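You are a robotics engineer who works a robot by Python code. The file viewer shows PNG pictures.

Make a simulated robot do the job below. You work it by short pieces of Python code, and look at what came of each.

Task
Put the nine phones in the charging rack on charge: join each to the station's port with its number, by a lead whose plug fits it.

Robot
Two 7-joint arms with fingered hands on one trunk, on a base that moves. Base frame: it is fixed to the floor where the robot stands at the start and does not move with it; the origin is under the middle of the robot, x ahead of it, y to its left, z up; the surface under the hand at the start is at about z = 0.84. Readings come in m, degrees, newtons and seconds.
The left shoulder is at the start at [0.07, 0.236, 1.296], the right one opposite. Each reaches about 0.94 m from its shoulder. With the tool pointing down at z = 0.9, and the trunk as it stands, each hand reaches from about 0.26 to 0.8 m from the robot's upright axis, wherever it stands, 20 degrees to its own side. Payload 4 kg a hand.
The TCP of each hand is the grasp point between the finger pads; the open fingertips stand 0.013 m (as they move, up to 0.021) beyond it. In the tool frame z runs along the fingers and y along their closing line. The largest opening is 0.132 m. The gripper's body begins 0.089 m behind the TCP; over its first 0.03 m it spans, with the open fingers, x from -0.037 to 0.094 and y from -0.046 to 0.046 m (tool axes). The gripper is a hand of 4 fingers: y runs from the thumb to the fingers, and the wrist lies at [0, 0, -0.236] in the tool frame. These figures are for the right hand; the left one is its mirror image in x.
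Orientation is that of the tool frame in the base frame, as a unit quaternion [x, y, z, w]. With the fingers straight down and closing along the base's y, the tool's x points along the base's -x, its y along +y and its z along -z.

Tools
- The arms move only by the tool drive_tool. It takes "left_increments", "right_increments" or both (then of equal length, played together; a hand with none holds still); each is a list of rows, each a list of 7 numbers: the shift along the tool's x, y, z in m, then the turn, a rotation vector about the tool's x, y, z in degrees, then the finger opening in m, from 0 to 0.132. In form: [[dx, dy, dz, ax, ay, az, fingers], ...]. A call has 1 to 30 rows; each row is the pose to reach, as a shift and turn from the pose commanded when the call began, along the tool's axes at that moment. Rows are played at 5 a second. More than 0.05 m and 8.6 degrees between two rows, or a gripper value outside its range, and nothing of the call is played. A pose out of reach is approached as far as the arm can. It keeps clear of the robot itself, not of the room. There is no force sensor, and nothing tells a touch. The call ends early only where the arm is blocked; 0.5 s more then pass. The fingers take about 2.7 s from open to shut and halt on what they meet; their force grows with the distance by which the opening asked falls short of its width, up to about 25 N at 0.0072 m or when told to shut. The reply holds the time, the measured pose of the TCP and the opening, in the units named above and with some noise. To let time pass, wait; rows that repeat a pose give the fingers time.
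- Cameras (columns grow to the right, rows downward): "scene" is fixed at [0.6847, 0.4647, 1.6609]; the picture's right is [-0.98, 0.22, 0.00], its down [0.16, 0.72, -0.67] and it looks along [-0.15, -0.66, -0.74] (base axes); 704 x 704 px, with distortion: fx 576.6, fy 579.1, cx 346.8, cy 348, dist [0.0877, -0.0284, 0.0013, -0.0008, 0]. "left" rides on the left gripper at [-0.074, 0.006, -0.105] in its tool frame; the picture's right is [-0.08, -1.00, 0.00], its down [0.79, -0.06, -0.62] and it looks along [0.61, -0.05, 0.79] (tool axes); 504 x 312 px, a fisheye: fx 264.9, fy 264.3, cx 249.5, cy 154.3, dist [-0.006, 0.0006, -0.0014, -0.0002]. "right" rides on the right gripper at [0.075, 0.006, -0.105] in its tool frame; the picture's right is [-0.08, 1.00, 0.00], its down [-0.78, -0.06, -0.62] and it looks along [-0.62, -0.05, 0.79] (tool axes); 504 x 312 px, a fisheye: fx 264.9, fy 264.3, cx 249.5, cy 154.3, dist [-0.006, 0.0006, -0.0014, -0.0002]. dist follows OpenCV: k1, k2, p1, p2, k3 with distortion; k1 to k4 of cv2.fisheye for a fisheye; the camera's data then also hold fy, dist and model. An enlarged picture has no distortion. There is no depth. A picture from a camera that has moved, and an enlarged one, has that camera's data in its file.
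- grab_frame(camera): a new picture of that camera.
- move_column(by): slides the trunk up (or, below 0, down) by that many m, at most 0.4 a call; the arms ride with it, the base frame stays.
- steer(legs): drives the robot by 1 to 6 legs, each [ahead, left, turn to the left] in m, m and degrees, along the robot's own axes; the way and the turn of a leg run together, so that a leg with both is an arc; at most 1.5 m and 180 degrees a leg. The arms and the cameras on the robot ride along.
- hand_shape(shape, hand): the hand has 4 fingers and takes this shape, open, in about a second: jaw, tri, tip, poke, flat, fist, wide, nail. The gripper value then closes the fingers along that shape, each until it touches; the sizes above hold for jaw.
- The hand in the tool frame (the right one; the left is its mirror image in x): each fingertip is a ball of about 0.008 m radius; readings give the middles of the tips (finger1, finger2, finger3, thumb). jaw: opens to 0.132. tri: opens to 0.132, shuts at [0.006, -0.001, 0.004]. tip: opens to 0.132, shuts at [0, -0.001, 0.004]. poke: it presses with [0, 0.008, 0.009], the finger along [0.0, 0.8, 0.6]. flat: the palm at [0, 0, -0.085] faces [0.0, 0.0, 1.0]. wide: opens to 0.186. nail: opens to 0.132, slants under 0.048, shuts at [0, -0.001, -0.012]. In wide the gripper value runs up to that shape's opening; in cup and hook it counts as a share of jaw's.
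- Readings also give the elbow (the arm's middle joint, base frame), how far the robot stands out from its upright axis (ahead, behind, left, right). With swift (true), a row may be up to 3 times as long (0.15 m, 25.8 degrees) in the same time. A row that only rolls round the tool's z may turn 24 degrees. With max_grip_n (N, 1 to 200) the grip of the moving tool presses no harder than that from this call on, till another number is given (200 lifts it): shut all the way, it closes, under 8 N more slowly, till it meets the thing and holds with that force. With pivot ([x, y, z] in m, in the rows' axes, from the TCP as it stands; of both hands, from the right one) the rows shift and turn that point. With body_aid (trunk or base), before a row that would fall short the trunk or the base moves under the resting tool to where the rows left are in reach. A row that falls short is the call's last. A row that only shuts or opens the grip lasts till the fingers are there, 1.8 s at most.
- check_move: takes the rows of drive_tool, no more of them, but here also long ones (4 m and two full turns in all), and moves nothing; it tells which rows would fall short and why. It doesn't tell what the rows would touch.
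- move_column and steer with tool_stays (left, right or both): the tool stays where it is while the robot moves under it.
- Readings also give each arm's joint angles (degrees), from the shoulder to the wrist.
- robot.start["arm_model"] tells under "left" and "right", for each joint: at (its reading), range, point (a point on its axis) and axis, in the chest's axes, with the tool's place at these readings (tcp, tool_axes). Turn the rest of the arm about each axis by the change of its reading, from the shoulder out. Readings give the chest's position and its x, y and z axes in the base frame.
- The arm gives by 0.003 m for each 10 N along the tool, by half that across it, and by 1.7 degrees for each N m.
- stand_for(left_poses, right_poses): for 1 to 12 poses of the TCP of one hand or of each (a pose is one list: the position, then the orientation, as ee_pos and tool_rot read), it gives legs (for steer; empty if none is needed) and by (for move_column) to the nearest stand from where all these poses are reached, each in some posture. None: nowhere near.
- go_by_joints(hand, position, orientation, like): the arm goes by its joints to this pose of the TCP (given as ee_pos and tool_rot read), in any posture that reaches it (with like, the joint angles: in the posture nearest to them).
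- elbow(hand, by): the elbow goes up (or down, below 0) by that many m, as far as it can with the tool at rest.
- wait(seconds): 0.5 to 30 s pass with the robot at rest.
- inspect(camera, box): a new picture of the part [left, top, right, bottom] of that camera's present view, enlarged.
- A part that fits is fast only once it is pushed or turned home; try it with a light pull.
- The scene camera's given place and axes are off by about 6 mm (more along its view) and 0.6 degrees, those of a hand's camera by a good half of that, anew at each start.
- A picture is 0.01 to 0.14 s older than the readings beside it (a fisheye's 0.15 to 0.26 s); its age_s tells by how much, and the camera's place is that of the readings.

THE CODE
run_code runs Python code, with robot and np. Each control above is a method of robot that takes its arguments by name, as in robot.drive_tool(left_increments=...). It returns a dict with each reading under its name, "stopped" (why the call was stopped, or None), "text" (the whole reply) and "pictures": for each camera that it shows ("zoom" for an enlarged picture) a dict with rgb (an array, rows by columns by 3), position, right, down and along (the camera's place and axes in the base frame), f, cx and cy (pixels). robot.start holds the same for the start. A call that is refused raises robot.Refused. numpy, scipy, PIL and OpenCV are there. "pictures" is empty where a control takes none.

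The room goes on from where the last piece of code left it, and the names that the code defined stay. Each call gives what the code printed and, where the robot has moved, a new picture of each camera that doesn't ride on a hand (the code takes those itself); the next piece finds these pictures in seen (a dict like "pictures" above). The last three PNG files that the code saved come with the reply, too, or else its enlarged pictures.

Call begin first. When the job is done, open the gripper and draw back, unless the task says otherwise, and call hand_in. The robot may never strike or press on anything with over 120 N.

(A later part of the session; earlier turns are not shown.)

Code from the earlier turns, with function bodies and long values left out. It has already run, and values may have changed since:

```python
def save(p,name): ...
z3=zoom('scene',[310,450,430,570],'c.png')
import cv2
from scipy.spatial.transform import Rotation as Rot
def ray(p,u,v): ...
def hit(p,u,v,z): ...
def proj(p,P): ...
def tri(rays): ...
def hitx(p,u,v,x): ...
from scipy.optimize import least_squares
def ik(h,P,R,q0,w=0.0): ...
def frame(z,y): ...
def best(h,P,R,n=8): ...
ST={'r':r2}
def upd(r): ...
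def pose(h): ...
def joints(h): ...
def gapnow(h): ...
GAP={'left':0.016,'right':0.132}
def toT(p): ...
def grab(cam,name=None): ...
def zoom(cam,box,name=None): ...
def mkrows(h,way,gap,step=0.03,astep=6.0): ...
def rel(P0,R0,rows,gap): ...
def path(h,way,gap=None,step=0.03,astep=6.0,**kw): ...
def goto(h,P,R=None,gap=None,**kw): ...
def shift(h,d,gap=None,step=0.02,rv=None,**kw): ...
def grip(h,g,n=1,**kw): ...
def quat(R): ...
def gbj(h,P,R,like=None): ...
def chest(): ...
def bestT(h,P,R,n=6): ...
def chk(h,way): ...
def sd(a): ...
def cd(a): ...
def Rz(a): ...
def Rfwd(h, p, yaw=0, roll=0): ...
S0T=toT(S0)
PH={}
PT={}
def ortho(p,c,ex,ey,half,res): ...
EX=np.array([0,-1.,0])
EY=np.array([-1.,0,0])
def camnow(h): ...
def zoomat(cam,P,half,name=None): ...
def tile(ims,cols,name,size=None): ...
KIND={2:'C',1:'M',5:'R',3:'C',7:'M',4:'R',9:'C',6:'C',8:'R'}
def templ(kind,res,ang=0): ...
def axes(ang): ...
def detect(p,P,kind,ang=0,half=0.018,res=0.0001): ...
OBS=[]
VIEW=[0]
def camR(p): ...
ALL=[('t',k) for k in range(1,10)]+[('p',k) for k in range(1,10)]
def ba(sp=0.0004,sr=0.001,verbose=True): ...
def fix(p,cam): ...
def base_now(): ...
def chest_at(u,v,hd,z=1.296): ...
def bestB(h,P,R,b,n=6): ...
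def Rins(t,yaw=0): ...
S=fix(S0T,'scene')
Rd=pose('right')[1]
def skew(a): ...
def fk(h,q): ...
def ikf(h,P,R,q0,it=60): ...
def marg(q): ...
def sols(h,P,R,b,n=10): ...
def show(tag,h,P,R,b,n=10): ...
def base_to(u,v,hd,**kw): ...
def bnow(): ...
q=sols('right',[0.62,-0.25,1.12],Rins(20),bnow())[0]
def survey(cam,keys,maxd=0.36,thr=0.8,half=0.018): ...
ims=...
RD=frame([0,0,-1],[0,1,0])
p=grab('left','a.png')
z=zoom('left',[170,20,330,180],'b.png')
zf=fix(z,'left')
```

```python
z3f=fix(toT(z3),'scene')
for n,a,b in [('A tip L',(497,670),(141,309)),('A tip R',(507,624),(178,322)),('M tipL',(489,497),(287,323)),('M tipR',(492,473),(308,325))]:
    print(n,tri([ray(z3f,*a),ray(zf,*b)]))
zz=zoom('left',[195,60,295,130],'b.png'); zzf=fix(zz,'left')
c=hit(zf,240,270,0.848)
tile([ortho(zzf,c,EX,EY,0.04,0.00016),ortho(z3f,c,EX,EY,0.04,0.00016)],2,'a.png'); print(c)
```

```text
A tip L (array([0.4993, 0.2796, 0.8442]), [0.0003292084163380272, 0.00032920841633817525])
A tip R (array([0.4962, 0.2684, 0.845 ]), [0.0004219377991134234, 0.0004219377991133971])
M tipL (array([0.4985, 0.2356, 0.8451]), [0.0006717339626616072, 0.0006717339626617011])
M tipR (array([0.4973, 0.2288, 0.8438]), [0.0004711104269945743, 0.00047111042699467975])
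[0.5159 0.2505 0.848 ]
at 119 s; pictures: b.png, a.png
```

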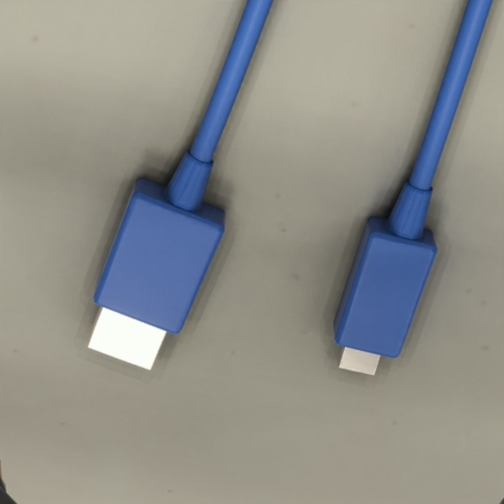

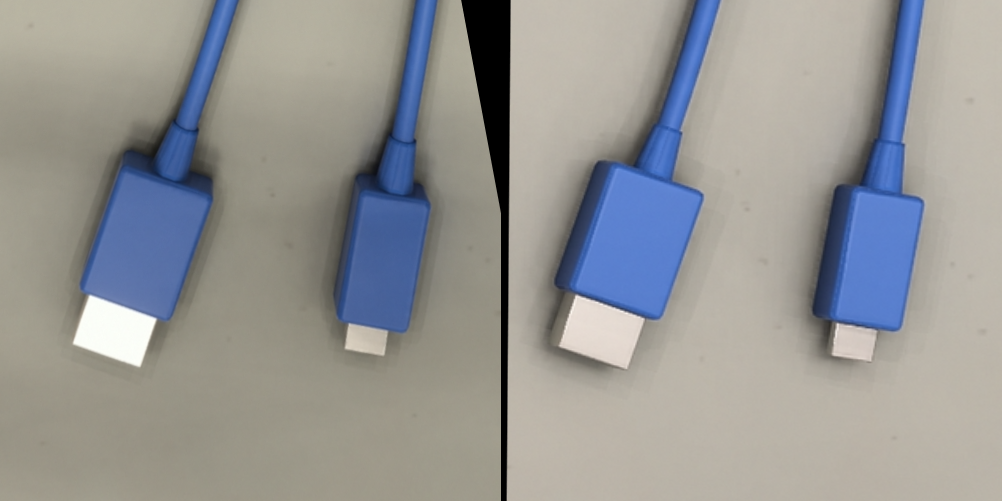

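```python
from scipy.ndimage import map_coordinates, gaussian_filter
DIM={'A':np.array([22,16,8,9,12,4.5])/1000,'M':np.array([22,12,8,5.5,6.85,1.85])/1000,'C':np.array([22,12,8,6.5,8.25,2.4])/1000,'R':np.array([22,12,8,8,2.4,2.4])/1000}
RR=0.001
def raybox(o,X,lo,hi):
    d=X-o
    with np.errstate(divide='ignore',invalid='ignore'):
        t1=(lo-o)/d;t2=(hi-o)/d
    tn=np.minimum(t1,t2).max(1);tf=np.maximum(t1,t2).min(1)
    return (tn<tf)&(tn<1-0.0004/np.linalg.norm(d,axis=1))
def edge_spec(kind,o,dim):
    # rows: part, axis, s1, s2, t
    out=[]; L,W,T,l,w,t=dim
    for part,(c,hs) in enumerate([(np.array([-L/2,0,0]),np.array([L/2-RR,W/2-RR,T/2-RR])),(np.array([l/2,0,0]),np.array([l/2,w/2,t/2]))]):
        if part==1 and kind=='R':
            for s in(-1,1):
                for tt in np.linspace(-.85,.85,10): out.append((2,0,s,0,tt))
            for tt in np.linspace(-.9,.9,6): out.append((3,0,0,0,tt))
            continue
        for ax in range(3):
            a1,a2=(ax+1)%3,(ax+2)%3
            for s1 in(-1,1):
                for s2 in(-1,1):
                    f1=s1*(o-c)[a1]>hs[a1];f2=s2*(o-c)[a2]>hs[a2]
                    if part==1 and ax!=0 and ((a1==0 and s1<0) or (a2==0 and s2<0)): ok=(f1 if a2==0 else f2) and o[0]>0
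                    else: ok=(f1!=f2) if part==0 else (f1 or f2)
                    if ok:
                        n=max(2,int(2*hs[ax]/(0.001 if part==0 else 0.0007)))
                        for tt in (np.arange(n)+.5)/n*1.8-0.9: out.append((part,ax,s1,s2,tt))
    return np.array(out)
def edge_pts(sp,o,dim):
    L,W,T,l,w,t=dim; n=len(sp); part=sp[:,0].astype(int); ax=sp[:,1].astype(int); i=np.arange(n)
    c=np.where(part[:,None]==0,[-L/2,0,0],[l/2,0,0]); hs=np.where(part[:,None]==0,[L/2-RR,W/2-RR,T/2-RR],[l/2,w/2,t/2])
    s=np.zeros((n,3)); s[i,ax]=sp[:,4]; s[i,(ax+1)%3]=sp[:,2]; s[i,(ax+2)%3]=sp[:,3]
    X=c+s*hs; D=np.eye(3)[ax]
    nn=np.cross(D,X-o); nn/=np.linalg.norm(nn,axis=1)[:,None]; nn*=np.sign((nn*s).sum(1)+1e-12)[:,None]
    X=X+nn*RR*(part==0)[:,None]
    if (part>=2).any():
        e=np.cross([1,0,0],o); e/=np.linalg.norm(e); f=np.cross(e,[1,0,0]); m=part==2
        X[m]=np.outer(l/2+sp[m,4]*l/2,[1,0,0])+np.outer(sp[m,2],e)*w/2
        m=part==3; a=sp[m,4]; sg=-1 if o[0]>l else 1
        X[m]=np.array([l,0,0])+(np.outer(np.sin(a),e)+sg*np.outer(np.cos(a),f))*w/2; D[m]=np.outer(np.cos(a),e)-sg*np.outer(np.sin(a),f)
    return X,D
def capsules(h):
    P,R=pose(h); ft=np.array(ST['r'][h+'_fingertips']); sh=ST['r'][h+'_shape']; out=[]
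    for tip,s in((ft[1],1),(ft[3],-1)):
        d=np.array([0,s*0.021,-0.003]) if sh=='nail' else (np.array([0,0.017,-0.0125]) if s>0 else np.array([0,-0.013,-0.016]))
        j=tip+d; k=j+np.array([0,s*0.017,-0.025]); out+=[(tip,j,0.009),(j,k,0.012),(k,np.array([0,s*0.03,-0.09]),0.012)]
    for tip in(ft[0],ft[2]): out.append((tip,np.array([tip[0],0.035,-0.09]),0.011))
    return [(P+R@a,P+R@b,r) for a,b,r in out]
def occl(o,X,caps):
    m=np.zeros(len(X),bool); d=X-o; L=np.linalg.norm(d,axis=1); d=d/L[:,None]
    for a,b,r in caps:
        for c in np.linspace(a,b,max(2,int(np.linalg.norm(b-a)/0.004))):
            t=np.minimum(d@(c-o),L); m|=np.linalg.norm(o+d*t[:,None]-c,axis=1)<r
    return m
def visible(kind,p,P,R,dim):
    o=R.T@(p['position']-P); sp=edge_spec(kind,o,dim); X,D=edge_pts(sp,o,dim); L,W,T,l,w,t=dim
    hid=np.where(sp[:,0]==0,raybox(o,X,np.array([0,-w/2,-t/2]),np.array([l,w/2,t/2])),raybox(o,X,np.array([-L,-W/2+.0002,-T/2+.0002]),np.array([-0.0001,W/2-.0002,T/2-.0002])))
    Xw=X@R.T+P; d=X-o; d/=np.linalg.norm(d,axis=1)[:,None]
    for x in(-L-0.001,-L-0.004,-L-0.007): hid|=np.linalg.norm(np.cross(np.array([x,0,0])-o,d),axis=1)<0.0033
    hid|=occl(p['position'],Xw,p.get('caps',[]))
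    uv=proj(p,Xw); H,Wd=p['rgb'].shape[:2]; hid|=(uv[:,0]<3)|(uv[:,1]<3)|(uv[:,0]>Wd-4)|(uv[:,1]>H-4)
    return sp[~hid]
def fitplug(kind,views,P,R,sp=(.003,)*3,sr=(.15,)*3,fitdim=False,wins=(1.6,1.2,.8,.6,.4,.3,.25),voff=0.0):
    P0=np.array(P,float);R0=R; nv=len(views); x=np.zeros(12+3*nv)
    sg=np.r_[sp,sr,[0.001 if fitdim else 1e-7]*6,[max(voff,1e-7)]*(3*nv)]
    un=lambda x:(P0+R0@x[:3],R0@Rot.from_rotvec(x[3:6]).as_matrix(),DIM[kind]+x[6:12])
    for p in views:
        if 'g' not in p: p['g']=[gaussian_filter(p['rgb'][...,c].astype(np.float32),1.0) for c in range(3)]
    for win in wins:
        P,R,dim=un(x); data=[]
        for vi,p in enumerate(views):
            Pv=P+x[12+3*vi:15+3*vi]; s=visible(kind,p,Pv,R,dim)
            if len(s)<3: continue
            X,D=edge_pts(s,R.T@(p['position']-Pv),dim); Xw=X@R.T+Pv; uv=proj(p,Xw); tg=proj(p,Xw+D@R.T*1e-4)-uv; tg/=np.linalg.norm(tg,axis=1)[:,None]; nr=tg[:,::-1]*[1,-1]
            ppm=p['f']/((Pv-p['position'])@p['along'])/1000; st=0.5; k=np.arange(-2.5*win*ppm-1,2.5*win*ppm+1.01,st)
            Q=uv[:,None,None]+k[None,:,None,None]*nr[:,None,None]+np.array([-1.5,0,1.5])[None,None,:,None]*tg[:,None,None]
            I=np.stack([map_coordinates(g,[Q[...,1],Q[...,0]],order=1,mode='nearest').mean(2) for g in p['g']],-1)
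            G=np.linalg.norm(np.gradient(I,axis=1),axis=2)/st; pk=np.zeros_like(G,bool); pk[:,1:-1]=(G[:,1:-1]>=G[:,2:])&(G[:,1:-1]>G[:,:-2])
            j=(pk*np.sqrt(G)*np.exp(-0.5*(k/(win*ppm))**2)).argmax(1).clip(1,len(k)-2); ii=np.arange(len(j)); g0=G[ii,j]
            dj=(0.5*(G[ii,j-1]-G[ii,j+1])/(G[ii,j-1]-2*g0+G[ii,j+1]-1e-9)).clip(-1,1)
            data.append((vi,s,uv+nr*(k[j]+dj*st)[:,None],nr,np.clip((g0-2)/12,0,1)/ppm/0.15))
        def res(y,raw=False):
            x=y*sg; P,R,dim=un(x); out=[]
            for vi,s,tgt,nr,w in data:
                p=views[vi]; Pv=P+x[12+3*vi:15+3*vi]; X,_=edge_pts(s,R.T@(p['position']-Pv),dim); out.append(((proj(p,X@R.T+Pv)-tgt)*nr).sum(1)*w)
            e=np.concatenate(out)
            if raw: return e
            c=max(1,win*2.5); return np.r_[np.sign(e)*c*np.sqrt(np.log1p((e/c)**2))*0.6,y]
        sol=least_squares(res,x/sg,max_nfev=8,diff_step=None); x=sol.x*sg
    P,R,dim=un(x); e=res(x/sg,True); w=np.concatenate([d[4] for d in data])>0
    info=dict(n=len(e),inl=float(((np.abs(e)<1.2)&w).mean().round(2)),dim=dim,off=x[12:].reshape(-1,3),sd=np.sqrt(np.diag(np.linalg.inv(sol.jac.T@sol.jac)))[:6]*sg[:6])
    return P,R,info
def overlay(p,kind,P,R,dim=None,crop=0.026,size=400,marks=()):
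    dim=DIM[kind] if dim is None else dim
    s=visible(kind,p,P,R,dim); c=proj(p,P+R@np.array([-0.005,0,0])); hw=crop*p['f']/((P-p['position'])@p['along']); k=size/(2*hw)
    im=cv2.warpAffine(p['rgb'],np.array([[k,0,size/2-k*c[0]],[0,k,size/2-k*c[1]]]),(size,size),flags=cv2.INTER_CUBIC)
    if len(s)>1:
        X,_=edge_pts(s,R.T@(p['position']-P),dim)
        for u,v in (proj(p,X@R.T+P)-c)*k+size/2: cv2.circle(im,(int(u*16),int(v*16)),14,(0,255,0),-1,cv2.LINE_AA,4)
    for m in marks:
        u,v=(proj(p,m)-c)*k+size/2; cv2.circle(im,(int(u*16),int(v*16)),22,(255,0,255),-1,cv2.LINE_AA,4)
    return im
ZT=0.8395
def flat(yaw): return Rz(yaw)
def init2(p,tip,rear,z=ZT+0.006):
    a=hit(p,*tip,z);b=hit(p,*rear,z); d=a-b; return a,np.degrees(np.arctan2(d[1],d[0]))
ims=[]
for kind,f,rr in (('A',(135,318),(180,205)),('M',(365,350),(403,238))):
    P,yw=init2(zzf,f,rr,ZT+0.008); P[2]=ZT+0.004
    P,R,info=fitplug(kind,[zzf,z3f],P,flat(yw),sr=(.03,.03,.1),fitdim=True,voff=0.0004); print(kind,P,Rot.from_matrix(R).as_euler('xyz',degrees=True),info)
    ims+=[overlay(v,kind,P+o,R,info['dim']) for v,o in zip([zzf,z3f],info['off'])]
tile(ims,2,'a.png')
```

```text
A [0.5064 0.2713 0.843 ] [  2.2329   1.1523 161.0472] {'n': 281, 'inl': 0.93, 'dim': array([0.0221, 0.0159, 0.0078, 0.0088, 0.0115, 0.0046]), 'off': array([[-0.0004, -0.0004,  0.0002],
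       [ 0.0004,  0.0004, -0.0002]]), 'sd': array([0.0003, 0.0003, 0.0008, 0.0125, 0.0104, 0.0032])}
M [0.5033 0.2313 0.8438] [ -0.2202   0.5935 170.2248] {'n': 175, 'inl': 0.91, 'dim': array([0.0219, 0.0119, 0.0077, 0.0055, 0.0065, 0.0009]), 'off': array([[-0.0003, -0.0004,  0.0002],
       [ 0.0003,  0.0004, -0.0002]]), 'sd': array([0.0004, 0.0004, 0.0009, 0.0232, 0.0174, 0.0066])}
at 119 s; pictures: a.png
```

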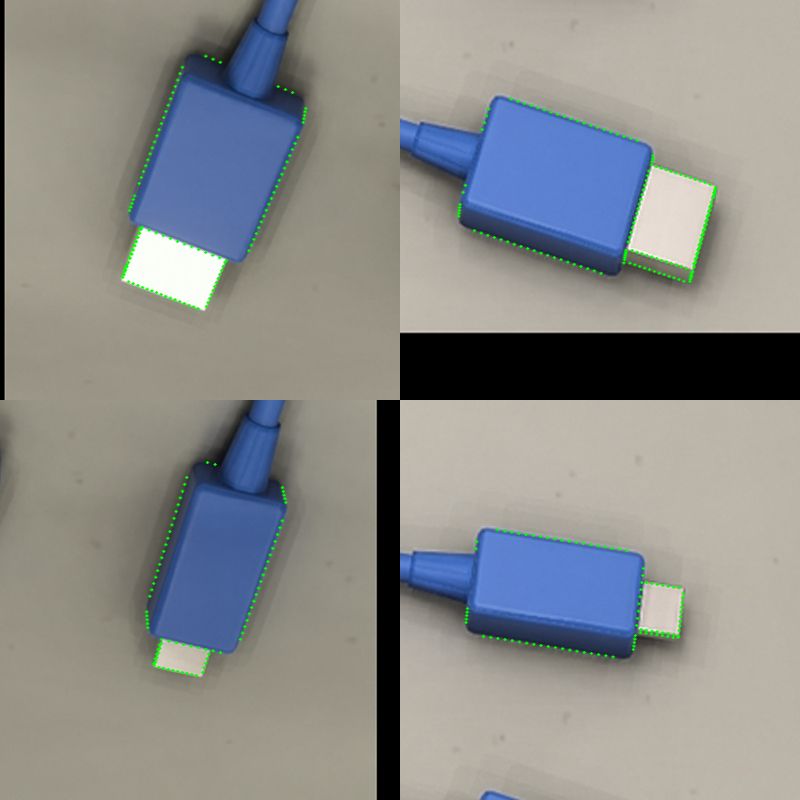

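```python
DIM['A']=np.array([22,16,8,8.8,11.6,4.5])/1000; DIM['M']=np.array([22,12,8,5.5,6.6,1.7])/1000
pf=fix(p,'left')
print(tri([ray(pf,134,72),ray(S,370,610)]),tri([ray(pf,146,130),ray(S,415,609)]),tri([ray(pf,77,74),ray(S,373,664)]))
PA=np.array([0.5064,0.2713,0.8435]); RA=Rz(161.0)
upd(robot.hand_shape(shape='tip',hand='left')); grip('left',0.028)
def pickpose(P,R,x=-0.008):
    yaw=np.degrees(np.arctan2(R[1,0],R[0,0])); RL=Rz(yaw-180)@RD; G=P+R@np.array([x,0,0])+RL@np.array([0,0.001,0]); G[2]=ZT+0.0125
    return G,RL
G,RL=pickpose(PA,RA)
goto('left',G+[0,0,0.02],RL); upd(robot.wait(seconds=0.5)); print(pose('left')[0]-G,ST['r']['left_fingertips'])
def view(cam,P,half=42,name=None):
    z=zoomat(cam,P,half,name)
    if z is None: return None
    z=fix(z,cam); z['caps']=capsules('left')+capsules('right'); return z
v=view('left',PA,60,'b.png')
P,R,info=fitplug('A',[v],PA,RA,sp=(.002,.002,.0003),sr=(.01,.01,.05)); print(P,info)
tile([overlay(v,'A',P,R)],1,'a.png')
```

```text
(array([0.5371, 0.3413, 0.8501]), [0.0004839680586554045, 0.00048396805865545233]) (array([0.4772, 0.3396, 0.8456]), [0.0015673364826066162, 0.0015673364826065742]) (array([0.5355, 0.4027, 0.8446]), [0.0005908825400092263, 0.0005908825400093464])
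[0.0001 0.0007 0.0198] [[-0.0225, 0.1009, -0.0107], [-0.0004, 0.0212, 0.0049], [0.0233, 0.1024, -0.013], [0.0002, -0.0239, 0.0044]]
[0.5058 0.2722 0.8438] {'n': 121, 'inl': 1.0, 'dim': array([0.022 , 0.016 , 0.008 , 0.0088, 0.0116, 0.0045]), 'off': array([[-0.,  0.,  0.]]), 'sd': array([0.0002, 0.    , 0.0003, 0.008 , 0.0083, 0.0033])}
at 124 s; pictures: scene, b.png, a.png
```

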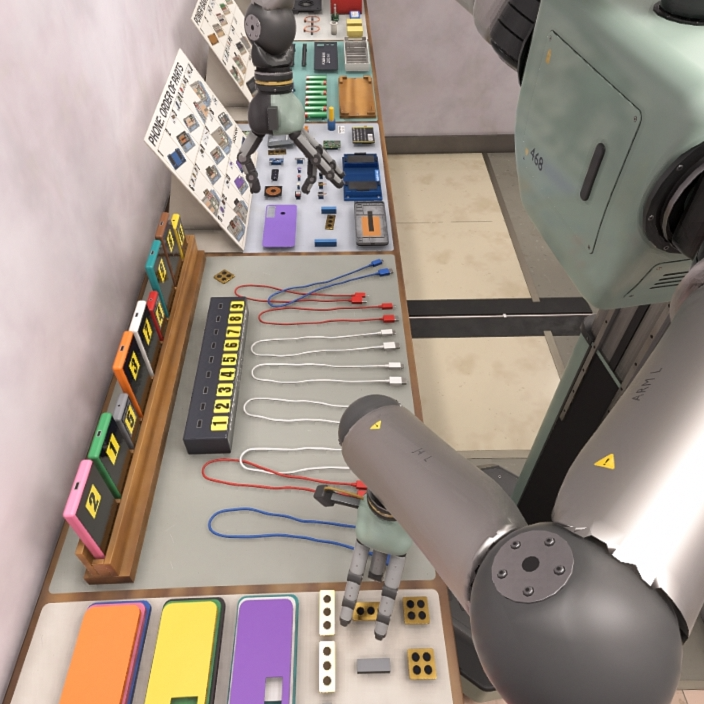

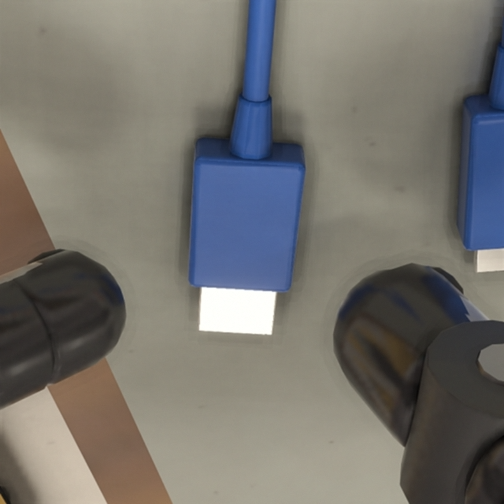

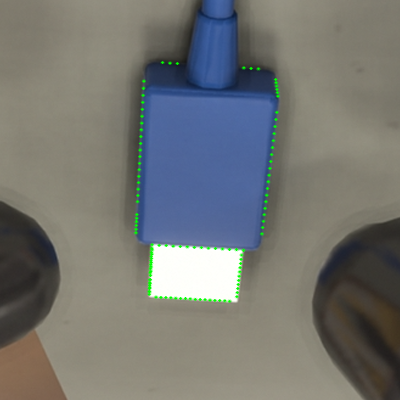

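```python
G,RL=pickpose(P,R); PA,RA=P,R
shift('left',G+[0,0,0.003]-pose('left')[0],step=0.008); print(pose('left')[0]-G,ST['r']['left_fingertips'][1::2])
for i in range(3):
    shift('left',[0,0,-0.0012]); print(pose('left')[0]-G,ST['r']['left_fingertips'][1::2],gapnow('left'))
r=grip('left',0.0,max_grip_n=10); print(gapnow('left'),ST['r']['left_fingertips'][1::2],pose('left')[0]-G)
r=grip('left',0.0,2); print(gapnow('left'))
v1=view('left',PA,60)
shift('left',[0,0,0.03],step=0.008); upd(robot.wait(seconds=0.5)); print(gapnow('left'),ST['r']['left_fingertips'][1::2])
v2=view('left',PA+[0,0,0.03],60)
tile([v1['rgb'],v2['rgb']],2,'a.png')
```

```text
[-0.001  -0.      0.0028] [[-0.0004, 0.0212, 0.0049], [0.0002, -0.0239, 0.0044]]
[-0.0009 -0.0001  0.0025] [[-0.0004, 0.0212, 0.0049], [-0.0003, -0.0237, 0.0031]] 0.0285
[-0.0009 -0.0002  0.0023] [[-0.0004, 0.0212, 0.0049], [-0.0003, -0.0237, 0.0031]] 0.0288
[-0.0005 -0.0009  0.0025] [[-0.0004, 0.0212, 0.0049], [-0.0003, -0.0237, 0.0031]] 0.0292
0.0222 [[0.0, 0.0166, 0.0052], [-0.0005, -0.022, 0.0044]] [-0.0002 -0.0019  0.0017]
0.0123
0.0024 [[0.0003, 0.0033, 0.004], [0.0011, -0.01, 0.0026]]
at 130 s; pictures: scene, a.png
```

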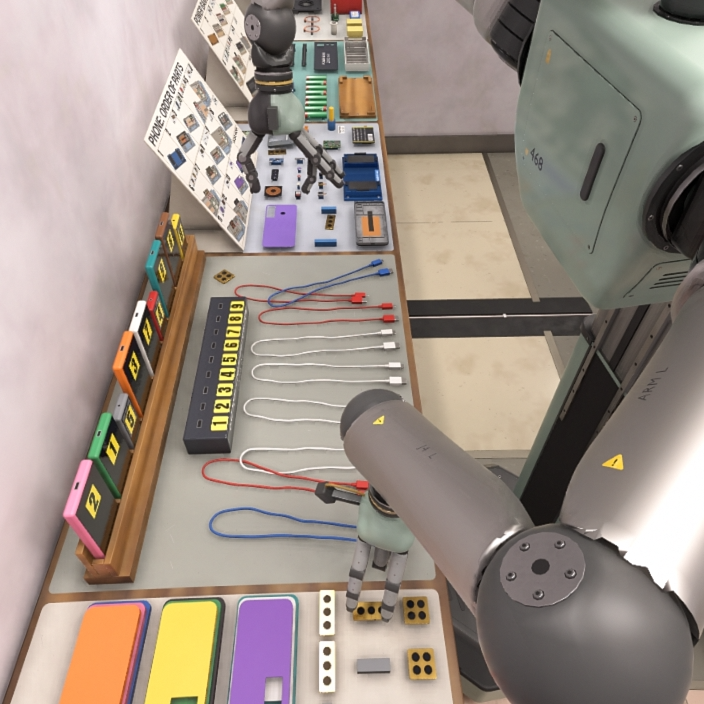

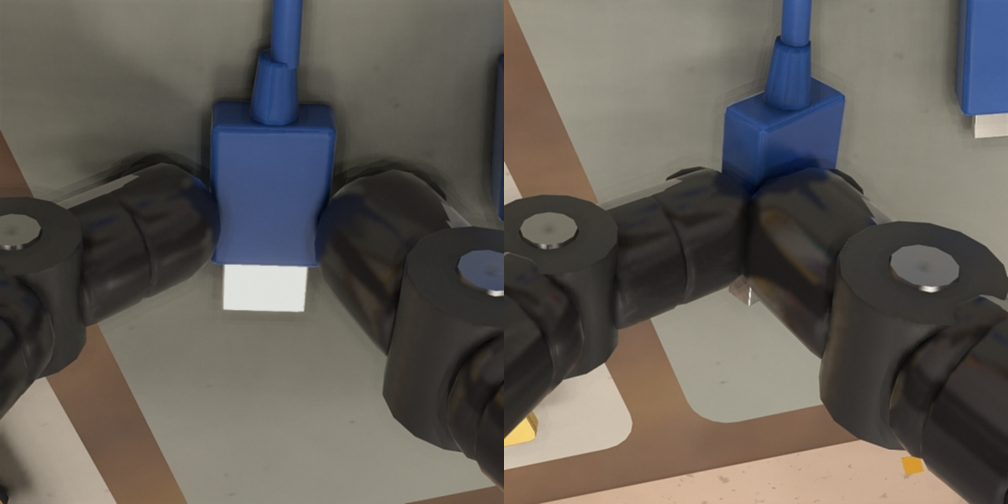

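```python
shift('left',G+[0,0,0.009]-pose('left')[0],step=0.008)
grip('left',0.03,2); shift('left',[0,0,0.02]); upd(robot.wait(seconds=0.5))
v=view('left',PA,80)
P,R,info=fitplug('A',[v],PA,RA,sp=(.004,.004,.0003),sr=(.02,.01,.15),wins=(3,2,1.6,1.2,.8,.6,.4,.3,.25)); print(P,Rot.from_matrix(R).as_euler('xyz',degrees=True),info)
tile([v['rgb'],overlay(v,'A',P,R,size=504)],2,'a.png')
```

```text
[0.5043 0.2688 0.8436] [ -0.2181  -0.645  166.5385] {'n': 105, 'inl': 0.95, 'dim': array([0.022 , 0.016 , 0.008 , 0.0088, 0.0116, 0.0045]), 'off': array([[-0., -0., -0.]]), 'sd': array([0.0002, 0.0001, 0.0003, 0.0147, 0.0083, 0.0035])}
at 134 s; pictures: scene, a.png
```

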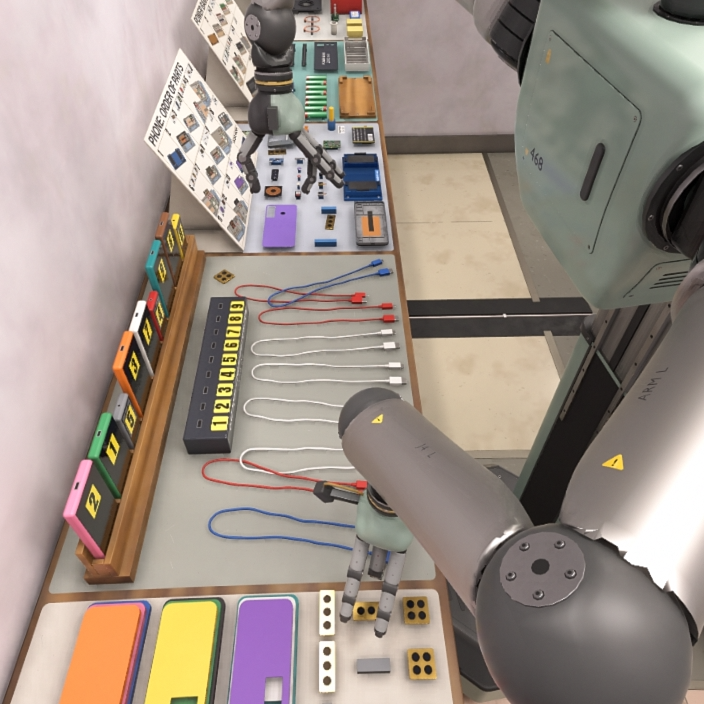

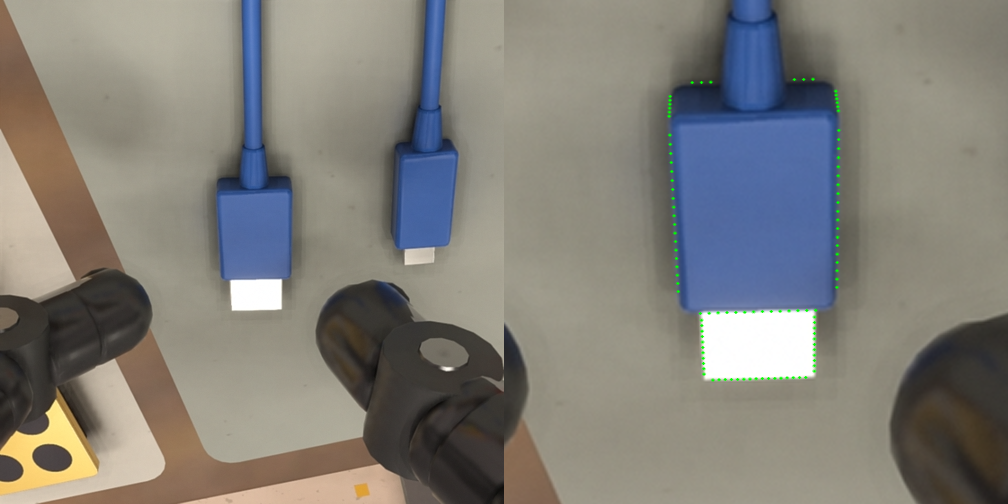

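```python
PA,RA=P,R
goto('left',[0.6,0.2,1.0],Rz(60)@RD)
upd(robot.hand_shape(shape='nail',hand='left')); grip('left',0.026,2); upd(robot.wait(seconds=0.5))
P,R=pose('left'); print(ST['r']['left_fingertips'],joints('left'))
vs=view('scene',P,60); vl=view('left',P+R@[0,0,-0.012],130)
def grid(im,res,half,st=0.01):
    im=im.copy(); n=im.shape[0]//2
    for k in np.arange(-int(half/st),int(half/st)+1):
        c=int(round(n+k*st/res)); col=(255,255,0) if k==0 else (0,255,255)
        im[c,::3]=col; im[::3,c]=col
    return im
tile([grid(ortho(v,P,R[:,1],R[:,2],0.07,0.00028),0.00028,0.07) for v in (vs,vl)],2,'a.png')
```

```text
[[-0.0232, 0.1038, -0.0115], [0.0, 0.0201, -0.0104], [0.0226, 0.1022, -0.0121], [-0.0003, -0.0235, -0.0119]] [  99.8   30.8 -112.2  118.4  -71.1   -0.6  -44.2]
at 142 s; pictures: scene, a.png
```

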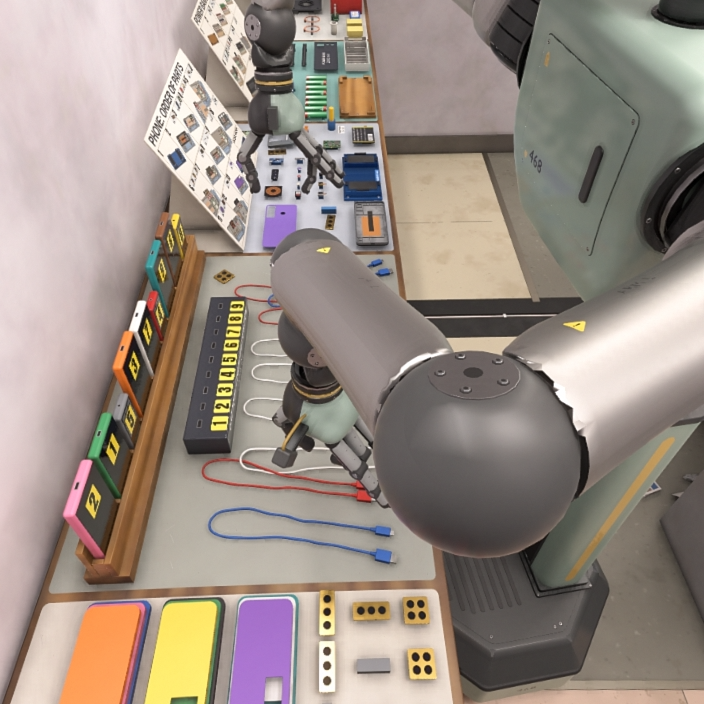

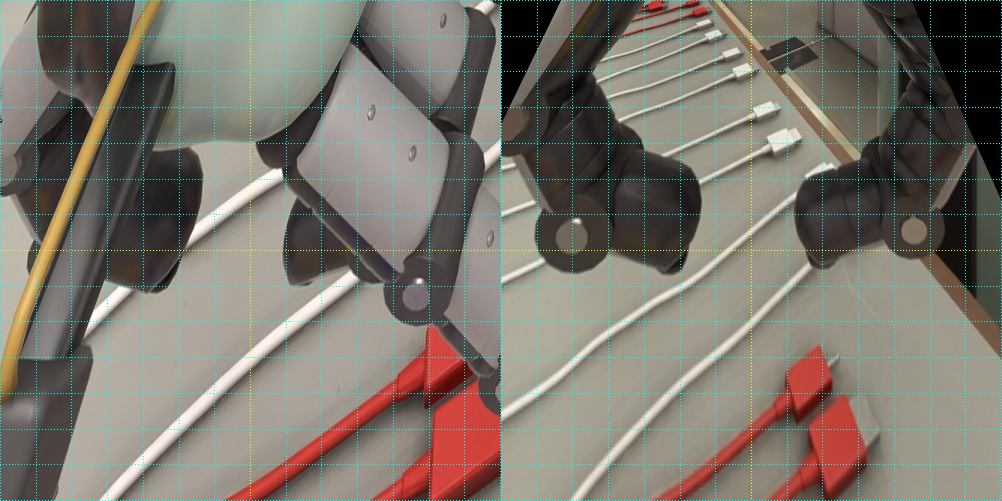

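```python
def shape(h,s,g):
    if ST['r'][h+'_shape']!=s: upd(robot.hand_shape(shape=s,hand=h))
    grip(h,g)
def settle(t=0.5): upd(robot.wait(seconds=t))
def yawof(R): return np.degrees(np.arctan2(R[1,0],R[0,0]))%360
def locate(kind,P,R,cam='left',half=70,wide=True):
    settle(); v=view(cam,P+R@[-0.008,0,0],half); P=np.array([P[0],P[1],ZT+0.004])
    P,R,info=fitplug(kind,[v],P,Rz(yawof(R)),sp=(.004,.004,.0003),sr=(.02,.02,.15),wins=((3,2.2) if wide else ())+(1.6,1.2,.8,.6,.4,.3,.25))
    print('loc',P,round(yawof(R),1),info['n'],info['inl']); return P,R,info,overlay(v,kind,P,R,size=300,crop=0.03)
ZTIP=ZT+0.015
def drag(kind,P,R,to,yaw,x=-0.011):
    W=DIM[kind][1]
    G,RL=pickpose(P,R,x); G[2]=ZTIP+0.0005
    goto('left',G+[0,0,0.015],RL); shift('left',G-pose('left')[0],step=0.008)
    grip('left',0.0,2,max_grip_n=4); g=gapnow('left')
    P2=np.array([to[0],to[1],P[2]]); G2,RL2=pickpose(P2,Rz(yaw),x); G2[2]=G[2]
    dy=(yaw-yawof(R)+180)%360-180
    shift('left',G2-G,step=0.008,rv=[0,0,dy]); print('drag gaps',g,gapnow('left'))
    grip('left',W+0.01,2); shift('left',[0,0,0.025])
    return P2,Rz(yaw)
G,RL=pickpose(PA,RA); shape('left','tip',0.026); goto('left',G+[0,0,0.03],RL)
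PA,RA=drag('A',PA,RA,(0.468,0.272),175)
PA,RA,info,im1=locate('A',PA,RA)
shape('left','nail',0.026); print(ST['r']['left_fingertips'][1::2])
G,RL=pickpose(PA,RA); G[2]=ZT-0.002
goto('left',G+[0,0,0.02],RL); PA,RA,info,im2=locate('A',PA,RA)
p=grab('left','b.png'); tile([im1,im2],2,'a.png')
```

```text
drag gaps 0.0115 0.0116
loc [0.4666 0.2711 0.8436] 174.2 119 1.0
[[0.0, 0.0207, -0.0111], [0.0004, -0.0228, -0.0116]]
loc [0.4685 0.2721 0.8435] 174.3 105 0.99
at 162 s; pictures: scene, b.png, a.png
```

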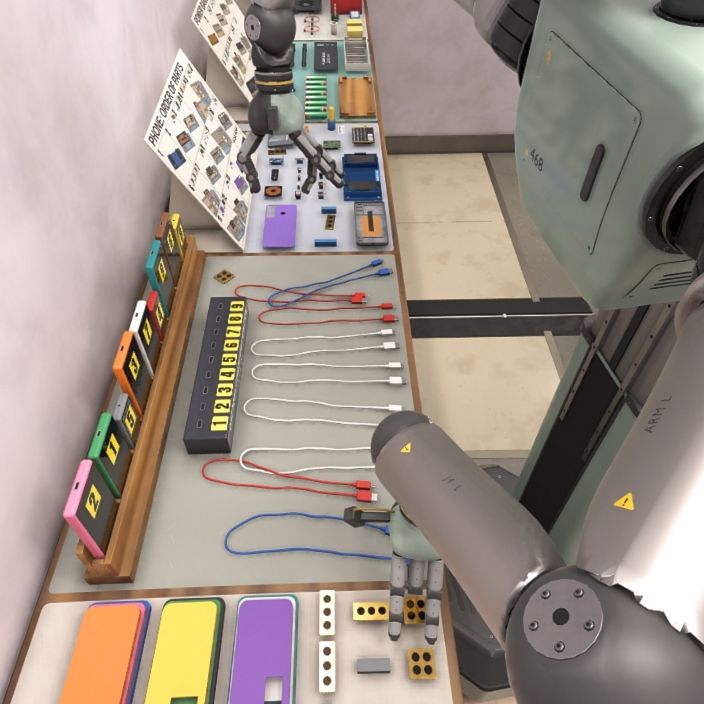

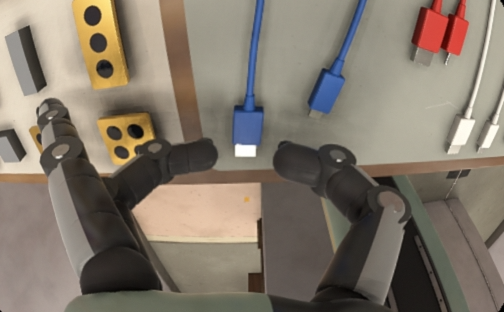

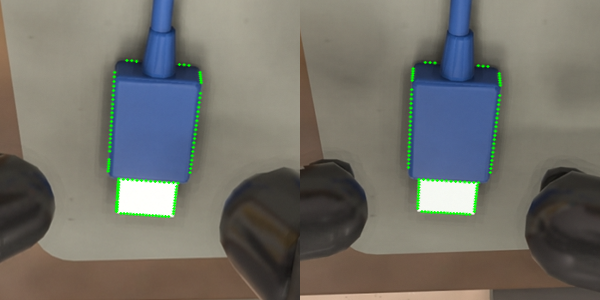

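```python
def Rx(a): return Rot.from_rotvec([a,0,0],degrees=True).as_matrix()
def Ry(a): return Rot.from_rotvec([0,a,0],degrees=True).as_matrix()
def nailpose(P,R,x=-0.009,roll=0):
    RL=Rz(yawof(R)-180)@RD@Rx(-roll); c=P+R@np.array([x,0,0]); c[2]=ZT
    return c-RL@np.array([0,-0.001,-0.001]),RL
G,RL=nailpose(PA,RA,roll=4); print('spare z',(RL@[0,0.1,-0.011])[2],G)
goto('left',G+[0,0,0.012],RL); shift('left',G+[0,0,0.005]-pose('left')[0],step=0.008)
for i in range(6):
    print(pose('left')[0]-G,ST['r']['left_fingertips'][1::2],gapnow('left'))
    z0=pose('left')[0][2]; shift('left',[0,0,-0.0015])
    if z0-pose('left')[0][2]<0.0007: break
print(pose('left')[0]-G); settle()
v1=view('left',PA,70,'a.png')
```

```text
spare z 0.017948851927270595 [0.4776 0.2722 0.8386]
[0.0002 0.0009 0.0037] [[0.0, 0.0207, -0.0111], [0.0004, -0.0228, -0.0116]] 0.0264
[-0.0001  0.0018  0.0031]
at 165 s; pictures: scene, a.png
```

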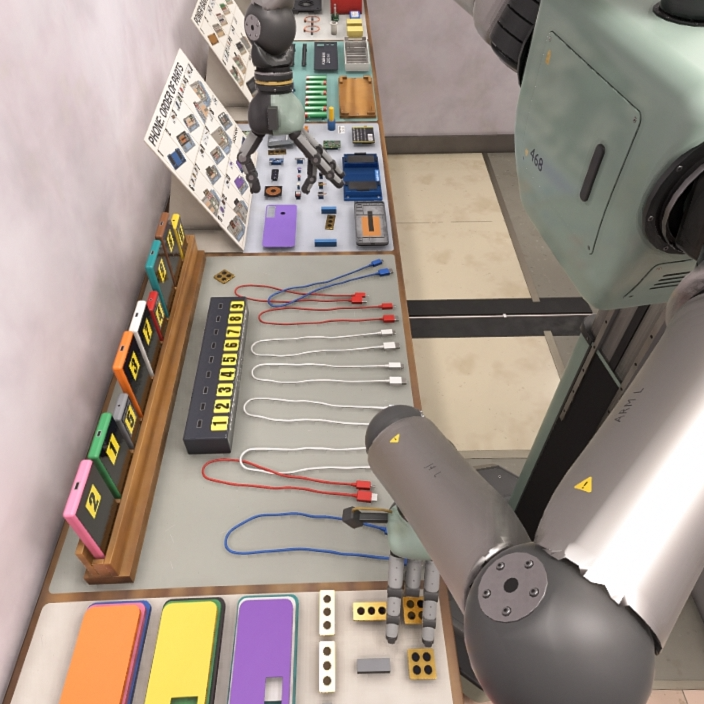

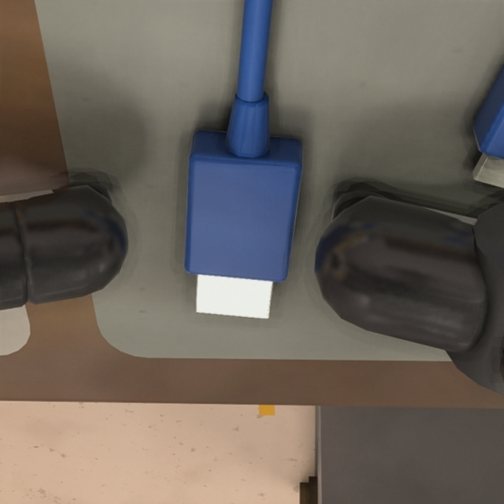

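```python
shift('left',[0,0,-0.0015]); print(pose('left')[0]-G,ST['r']['left_fingertips'],gapnow('left'))
grip('left',0.0,1,max_grip_n=5); print(gapnow('left')); grip('left',0.0,2); print(pose('left')[0]-G,ST['r']['left_fingertips'][1::2],gapnow('left')); settle()
v1=view('left',PA,60)
shift('left',[0,0,0.024],step=0.008); settle(); print(gapnow('left'),ST['r']['left_fingertips'][1::2])
v2=view('left',PA+[0,0,0.024],60)
tile([v1['rgb'],v2['rgb']],2,'a.png')
```

```text
[0.0011 0.0015 0.0023] [[-0.0232, 0.1023, -0.0126], [0.0, 0.0207, -0.0111], [0.0232, 0.1, -0.0113], [0.0004, -0.0228, -0.0116]] 0.0264
0.0102
[0.0011 0.0016 0.0028] [[-0.0003, 0.0122, -0.0112], [-0.0001, -0.0157, -0.0119]] 0.0097
0.0089 [[0.0001, 0.0119, -0.0102], [-0.0001, -0.0157, -0.0119]]
at 170 s; pictures: scene, a.png
```

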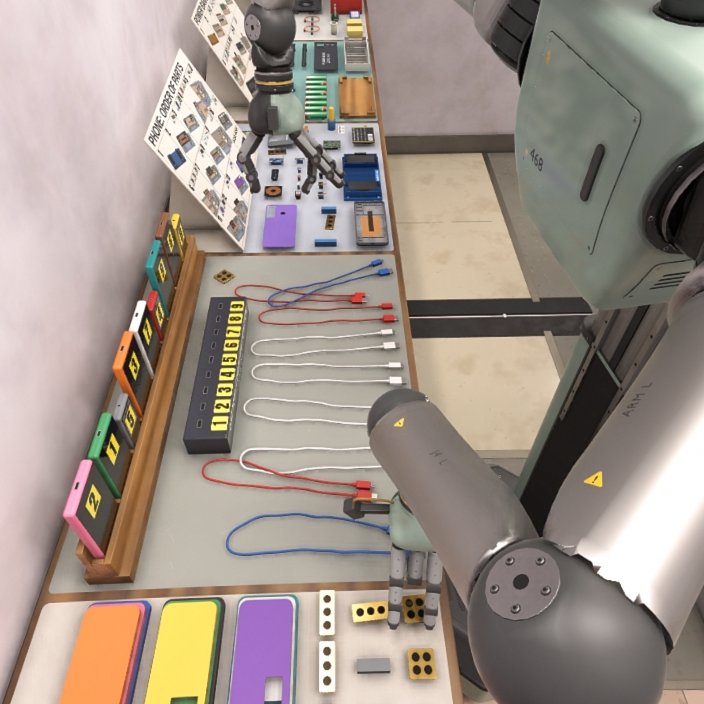

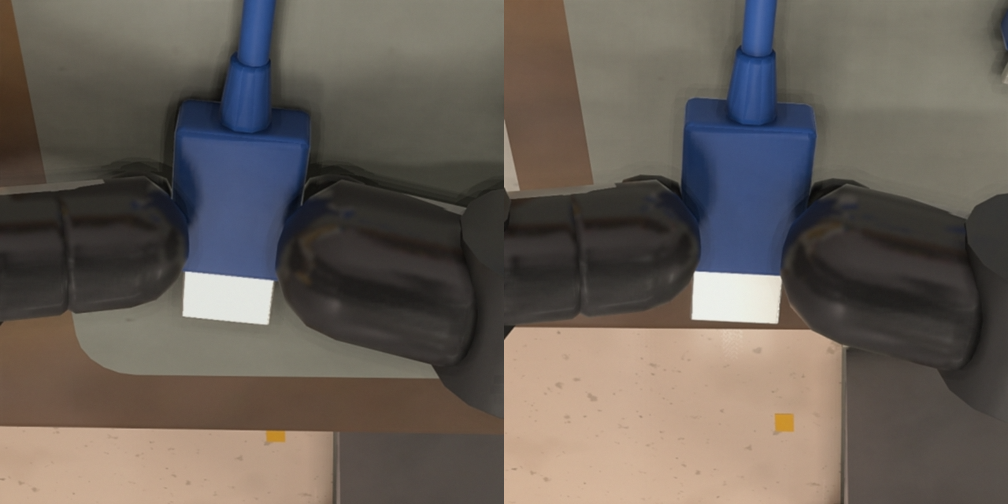

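```python
def inhand(h,kind,Pt,Rt,half=50,cams=None,**kw):
    settle(); Ph,Rh=pose(h); P=Ph+Rh@Pt; R=Rh@Rt
    vs=[view(c,P+R@[-0.005,0,0],half if c!='scene' else 40) for c in (cams or [h])]; vs=[v for v in vs if v is not None]
    P,R,info=fitplug(kind,vs,P,R,**kw)
    Pt=Rh.T@(P-Ph); Rt=Rh.T@R
    print('in hand',(Pt*1000).round(1),Rot.from_matrix(Rt).as_euler('xyz',degrees=True).round(1),info['n'],info['inl'],'sd',(info['sd'][:3]*1000).round(2),np.degrees(info['sd'][3:]).round(1))
    return Pt,Rt,[overlay(v,kind,P+o,R,size=400) for v,o in zip(vs,info['off'])],info
RtL0=RD.T@Rz(180); PtL0=np.array([0.009,-0.001,-0.004])
path('left',[([0.5,0.25,0.93],RD),([0.62,0.17,0.97],RD)])
PtL,RtL,ims,info=inhand('left','A',PtL0,RtL0)
tile(ims,1,'a.png'); p=grab('right','b.png'); z=zoom('scene',[180,380,460,660],'c.png')
```

```text
in hand [ 9.  -2.1 -1.4] [173.9   9.8  -0.8] 80 0.94 sd [0.42 0.07 0.5 ] [1.5 1.1 0.4]
at 173 s; pictures: scene, a.png, b.png, c.png
```

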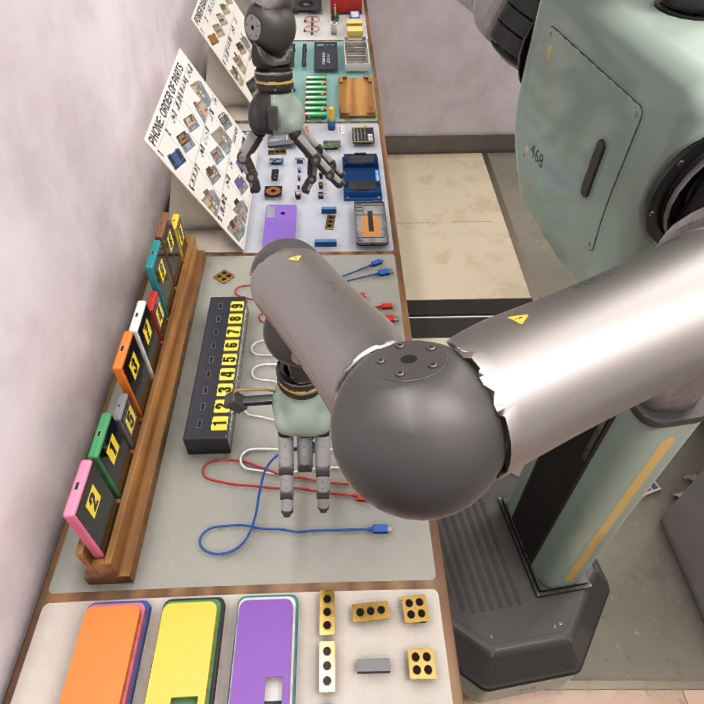

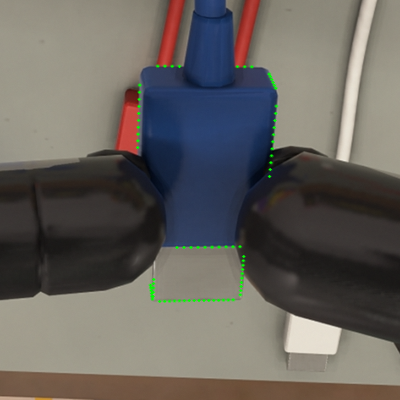

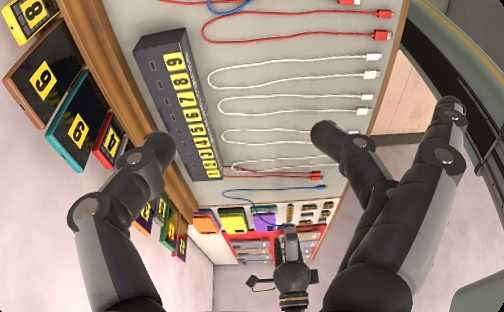

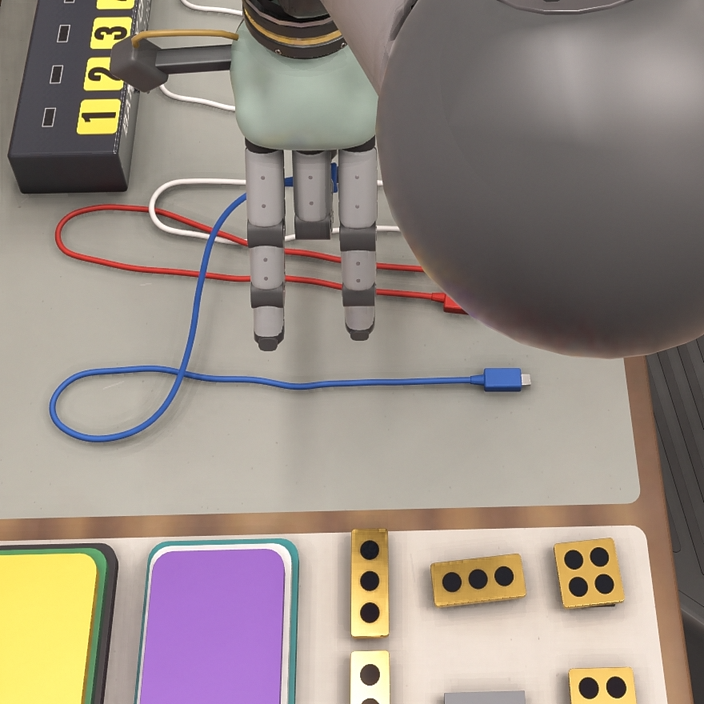

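```python
def Rplug(gam,dl,rho): return Rz(gam)@Ry(dl)@Rx(-rho)     # x=a, z=t
def RR_of(Rp,tilt): # right tool from plug frame
    return Rp@frame([cd(tilt),sd(tilt),0],[0,0,-1])
def simpath(h,q,way,b):
    c,C=chest_at(*b); Pa,Ra=fk(h,q)[:2]; Pa=c+C@Pa; Ra=C@Ra; mm=99;emax=0
    for P,R in way:
        rv=Rot.from_matrix(Ra.T@R).as_rotvec(); n=int(max(np.linalg.norm(P-Pa)/0.04,np.linalg.norm(rv)/0.15))+1
        for i in range(1,n+1):
            q,e=ikf(h,C.T@(Pa+(P-Pa)*i/n-c),C.T@Ra@Rot.from_rotvec(rv*i/n).as_matrix(),q,it=14); mm=min(mm,marg(q)); emax=max(emax,e)
        Pa,Ra=P,R
    return q,mm,emax
Rp=Rplug(45,0,90); print(Rp, (Rp@RtL0.T)[:,1], RR_of(Rp,20))
b=bnow(); qL=joints('left'); qI=sols('right',PT[1]+[0,0,0.03],Rins(15),b)[0]
H=np.array([0.66,0.05,1.0])
for gam in (10,45,80):
  for dl in (0,35,70):
    for rho in (60,90):
        Rp=Rplug(gam,dl,rho)
        mid=Rplug((180+gam)/2,dl/2,rho/2)
        q1,m1,e1=simpath('left',qL,[(H,mid@RtL0.T),(H,Rp@RtL0.T)],b)
        q2,m2,e2=simpath('right',qI,[(H,RR_of(Rp,15))],b)
        print(gam,dl,rho,'L',round(m1),round(e1,3),q1.round().astype(int),'R',round(m2),round(e2,3),q2.round().astype(int))
```

```text
[[ 0.7071 -0.     -0.7071]
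 [ 0.7071  0.      0.7071]
 [ 0.     -1.      0.    ]] [ 0. -0.  1.] [[ 0.2418  0.7071  0.6645]
 [ 0.2418 -0.7071  0.6645]
 [ 0.9397 -0.     -0.342 ]]
10 0 60 L 0 0.542 [ 132   -8 -147  118   51   18 -172] R 0 0.431 [  78  -23 -147  102  -84  -35   63]
10 0 90 L 0 0.651 [  98   12 -147   87   80   31 -172] R 0 0.358 [  83  -23 -147  104  -84  -33   24]
10 35 60 L 0 0.373 [ 107    6 -147   87   66   41 -172] R 14 0.0 [  99    5 -127  127  -70  -54  -31]
10 35 90 L 0 0.424 [  81   16 -147   74   83   28 -172] R 12 0.0 [ 105   -6 -130  123  -72  -41  -49]
10 70 60 L 0 0.231 [  75   12 -147   52   78   56 -172] R 27 0.0 [ 102   19 -117  112  -57   -5  -61]
10 70 90 L 0 0.309 [  78   20 -147   78   75   26 -172] R 24 0.0 [ 105   11 -121  107  -60    2  -86]
45 0 60 L 0 0.488 [ 131  -11 -147  135   42  -28 -172] R 0 0.094 [  73   35 -147  118   69  -25 -172]
45 0 90 L 0 0.352 [  82  -12 -147  103  -84 -115 -116] R 0 0.115 [  86   -1 -147  120  -84 -113  -43]
45 35 60 L 0 0.391 [ 111   17 -147  116   45    3 -172] R 16 0.0 [  75   48 -105  128  -28  -39 -136]
45 35 90 L 0 0.148 [  82  -12 -147  103  -84 -115  -81] R 15 0.0 [  84   39 -113  129  -36  -48 -148]
45 70 60 L 0 0.251 [  89   23 -147   96   60   18 -172] R 28 0.0 [ 100   22 -116  109  -56    2 -101]
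45 70 90 L 0 0.148 [  82  -12 -147  103  -84 -115  -46] R 26 0.0 [ 104   14 -120  108  -58    1 -123]
80 0 60 L 0 0.033 [  98  -23 -145  120  -84  -66 -116] R 0 0.017 [  80   46 -139  105   33   20 -172]
80 0 90 L 0 0.548 [   6  -23 -137    2  -84 -115  -55] R 0 0.172 [  90   39 -147  109   48    8 -172]
80 35 60 L 0 0.151 [ 106  -23 -147  123  -71  -86  -73] R 8 0.0 [  84   48 -111  115  -28    0 -164]
80 35 90 L 0 0.56 [   8  -23 -136    2  -84 -115  -22] R 0 0.034 [ 110   31 -147  121    0  -10 -172]
80 70 60 L 0 0.73 [ 133  -23 -147  134   25  -99  172] R 28 0.0 [ 102   19 -119  103  -55   11 -137]
80 70 90 L 0 0.575 [   7  -23 -133    2  -84 -115   10] R 14 0.0 [ 108   13 -125  108  -52    6 -158]
at 173 s; pictures: none, as the robot has not moved
```

```python
RtL1=np.diag([-1.,1,-1])     # plug in left tool: a=-x, t=-z
for b in [(0.19,0.0,10,1.373),(0.19,0.0,0,1.373)]:
  Ppick=np.array([0.47,0.2,0.84]); ss=sols('left',Ppick,Rz(165)@RtL1.T,b); print([(round(marg(q)),q.round().astype(int).tolist()) for q in ss[:3]])
  qL=[q for q in ss if q[0]>40][0]; qI=sols('right',PT[1]+[0,0,0.03],Rins(15),b)[0]
  H=np.array([0.68,0.0,1.02])
  for gam in (20,45,70):
    for dl in (20,40,60):
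      for rho in (70,90):
        Rp=Rplug(gam,dl,rho); mid=Rplug((165+gam)/2,dl/2,rho/2)
        q1,m1,e1=simpath('left',qL,[(Ppick+[0.05,0,0.12],Rz(165)@RtL1.T),((H+Ppick)/2+[0.05,0,0.08],mid@RtL1.T),(H,Rp@RtL1.T)],b)
        q2,m2,e2=simpath('right',qI,[(H,RR_of(Rp,15))],b)
        if e1<0.01 and e2<0.01: print(gam,dl,rho,'L',round(m1),q1.round().astype(int),'R',round(m2),q2.round().astype(int))
```

```text
[(22, [74, 33, -120, 121, -62, -31, 59]), (12, [-12, 22, -40, 122, 43, -103, -114])]
20 40 70 L 10 [ 58  38 -91  95 -15  26 -88] R 12 [  96   34 -117  132  -56  -46  -84]
20 40 90 L 0 [ 46  39 -92  96   9  26 -90] R 13 [ 103   23 -123  131  -62  -43  -87]
20 60 70 L 8 [ 56  35 -89  89 -16  36 -72] R 23 [ 104   30 -117  121  -58  -14  -84]
20 60 90 L 7 [ 45  39 -90  96   8  26 -71] R 24 [ 107   23 -120  120  -60  -12  -98]
45 40 70 L 11 [  56   42 -102  111   10   -5  -83] R 14 [  85   52 -106  130  -41  -31 -136]
45 60 70 L 9 [ 52  42 -98 106  10   6 -66] R 25 [ 101   36 -114  119  -55   -8 -117]
[(18, [69, 45, -117, 126, -62, -36, 60])]
20 20 70 L 5 [  60   53  -98  109   -3   13 -103] R 4 [  99   18 -143  129    5  -69 -124]
20 40 70 L 3 [ 57  51 -94 103  -6  24 -86] R 20 [  95   24 -114  124  -53  -42  -91]
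20 60 70 L 2 [ 54  49 -91  97  -7  34 -69] R 24 [ 103   17 -116  112  -56  -10  -89]
45 20 70 L 0 [  60   51 -112  121   23  -19 -104] R 2 [  79   48 -119  126    3  -32 -170]
45 40 70 L 4 [  56   53 -107  118   20   -8  -85] R 22 [  86   38 -106  122  -41  -27 -137]
45 60 70 L 2 [  51   53 -102  113   20    3  -67] R 24 [ 101   22 -114  110  -53   -4 -120]
at 173 s; pictures: none, as the robot has not moved
```

```python
G,RL=nailpose(np.array([0.462,0.265,0.8435]),Rz(180),roll=7)
path('left',[([0.52,0.25,0.93],RL),(G+[0,0,0.03],RL)]); shift('left',G+[0,0,0.009]-pose('left')[0],step=0.008)
grip('left',0.028,2); shift('left',[0,0,0.03])
PA,RA,info,im1=locate('A',np.array([0.462,0.265,0.8435]),Rz(180))
goto('left',[0.5,0.24,0.95],RD)
path('left',[([0.5,0.24,0.95],Rz(90)@RD),([0.48,0.24,0.93],Rz(179)@RD)],astep=8); print(joints('left'))
def nailpose(P,R,x=-0.009,roll=0):
    RL=Rz(yawof(R))@RtL1.T@Rx(-roll); c=P+R@np.array([x,0,0]); c[2]=ZT
    return c-RL@np.array([0,-0.0015,0.001]),RL
G,RL=nailpose(PA,RA); goto('left',G+[0,0,0.022],RL)
PA,RA,info,im2=locate('A',PA,RA)
p=grab('left','b.png'); tile([im1,im2],2,'a.png')
```

```text
loc [0.4624 0.2663 0.8436] 179.8 120 1.0
[  82.    44.2 -112.2  132.1  -72.7  -22.6   74.8]
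loc [0.4632 0.2663 0.8435] 180.1 138 0.95
at 188 s; pictures: scene, b.png, a.png
```

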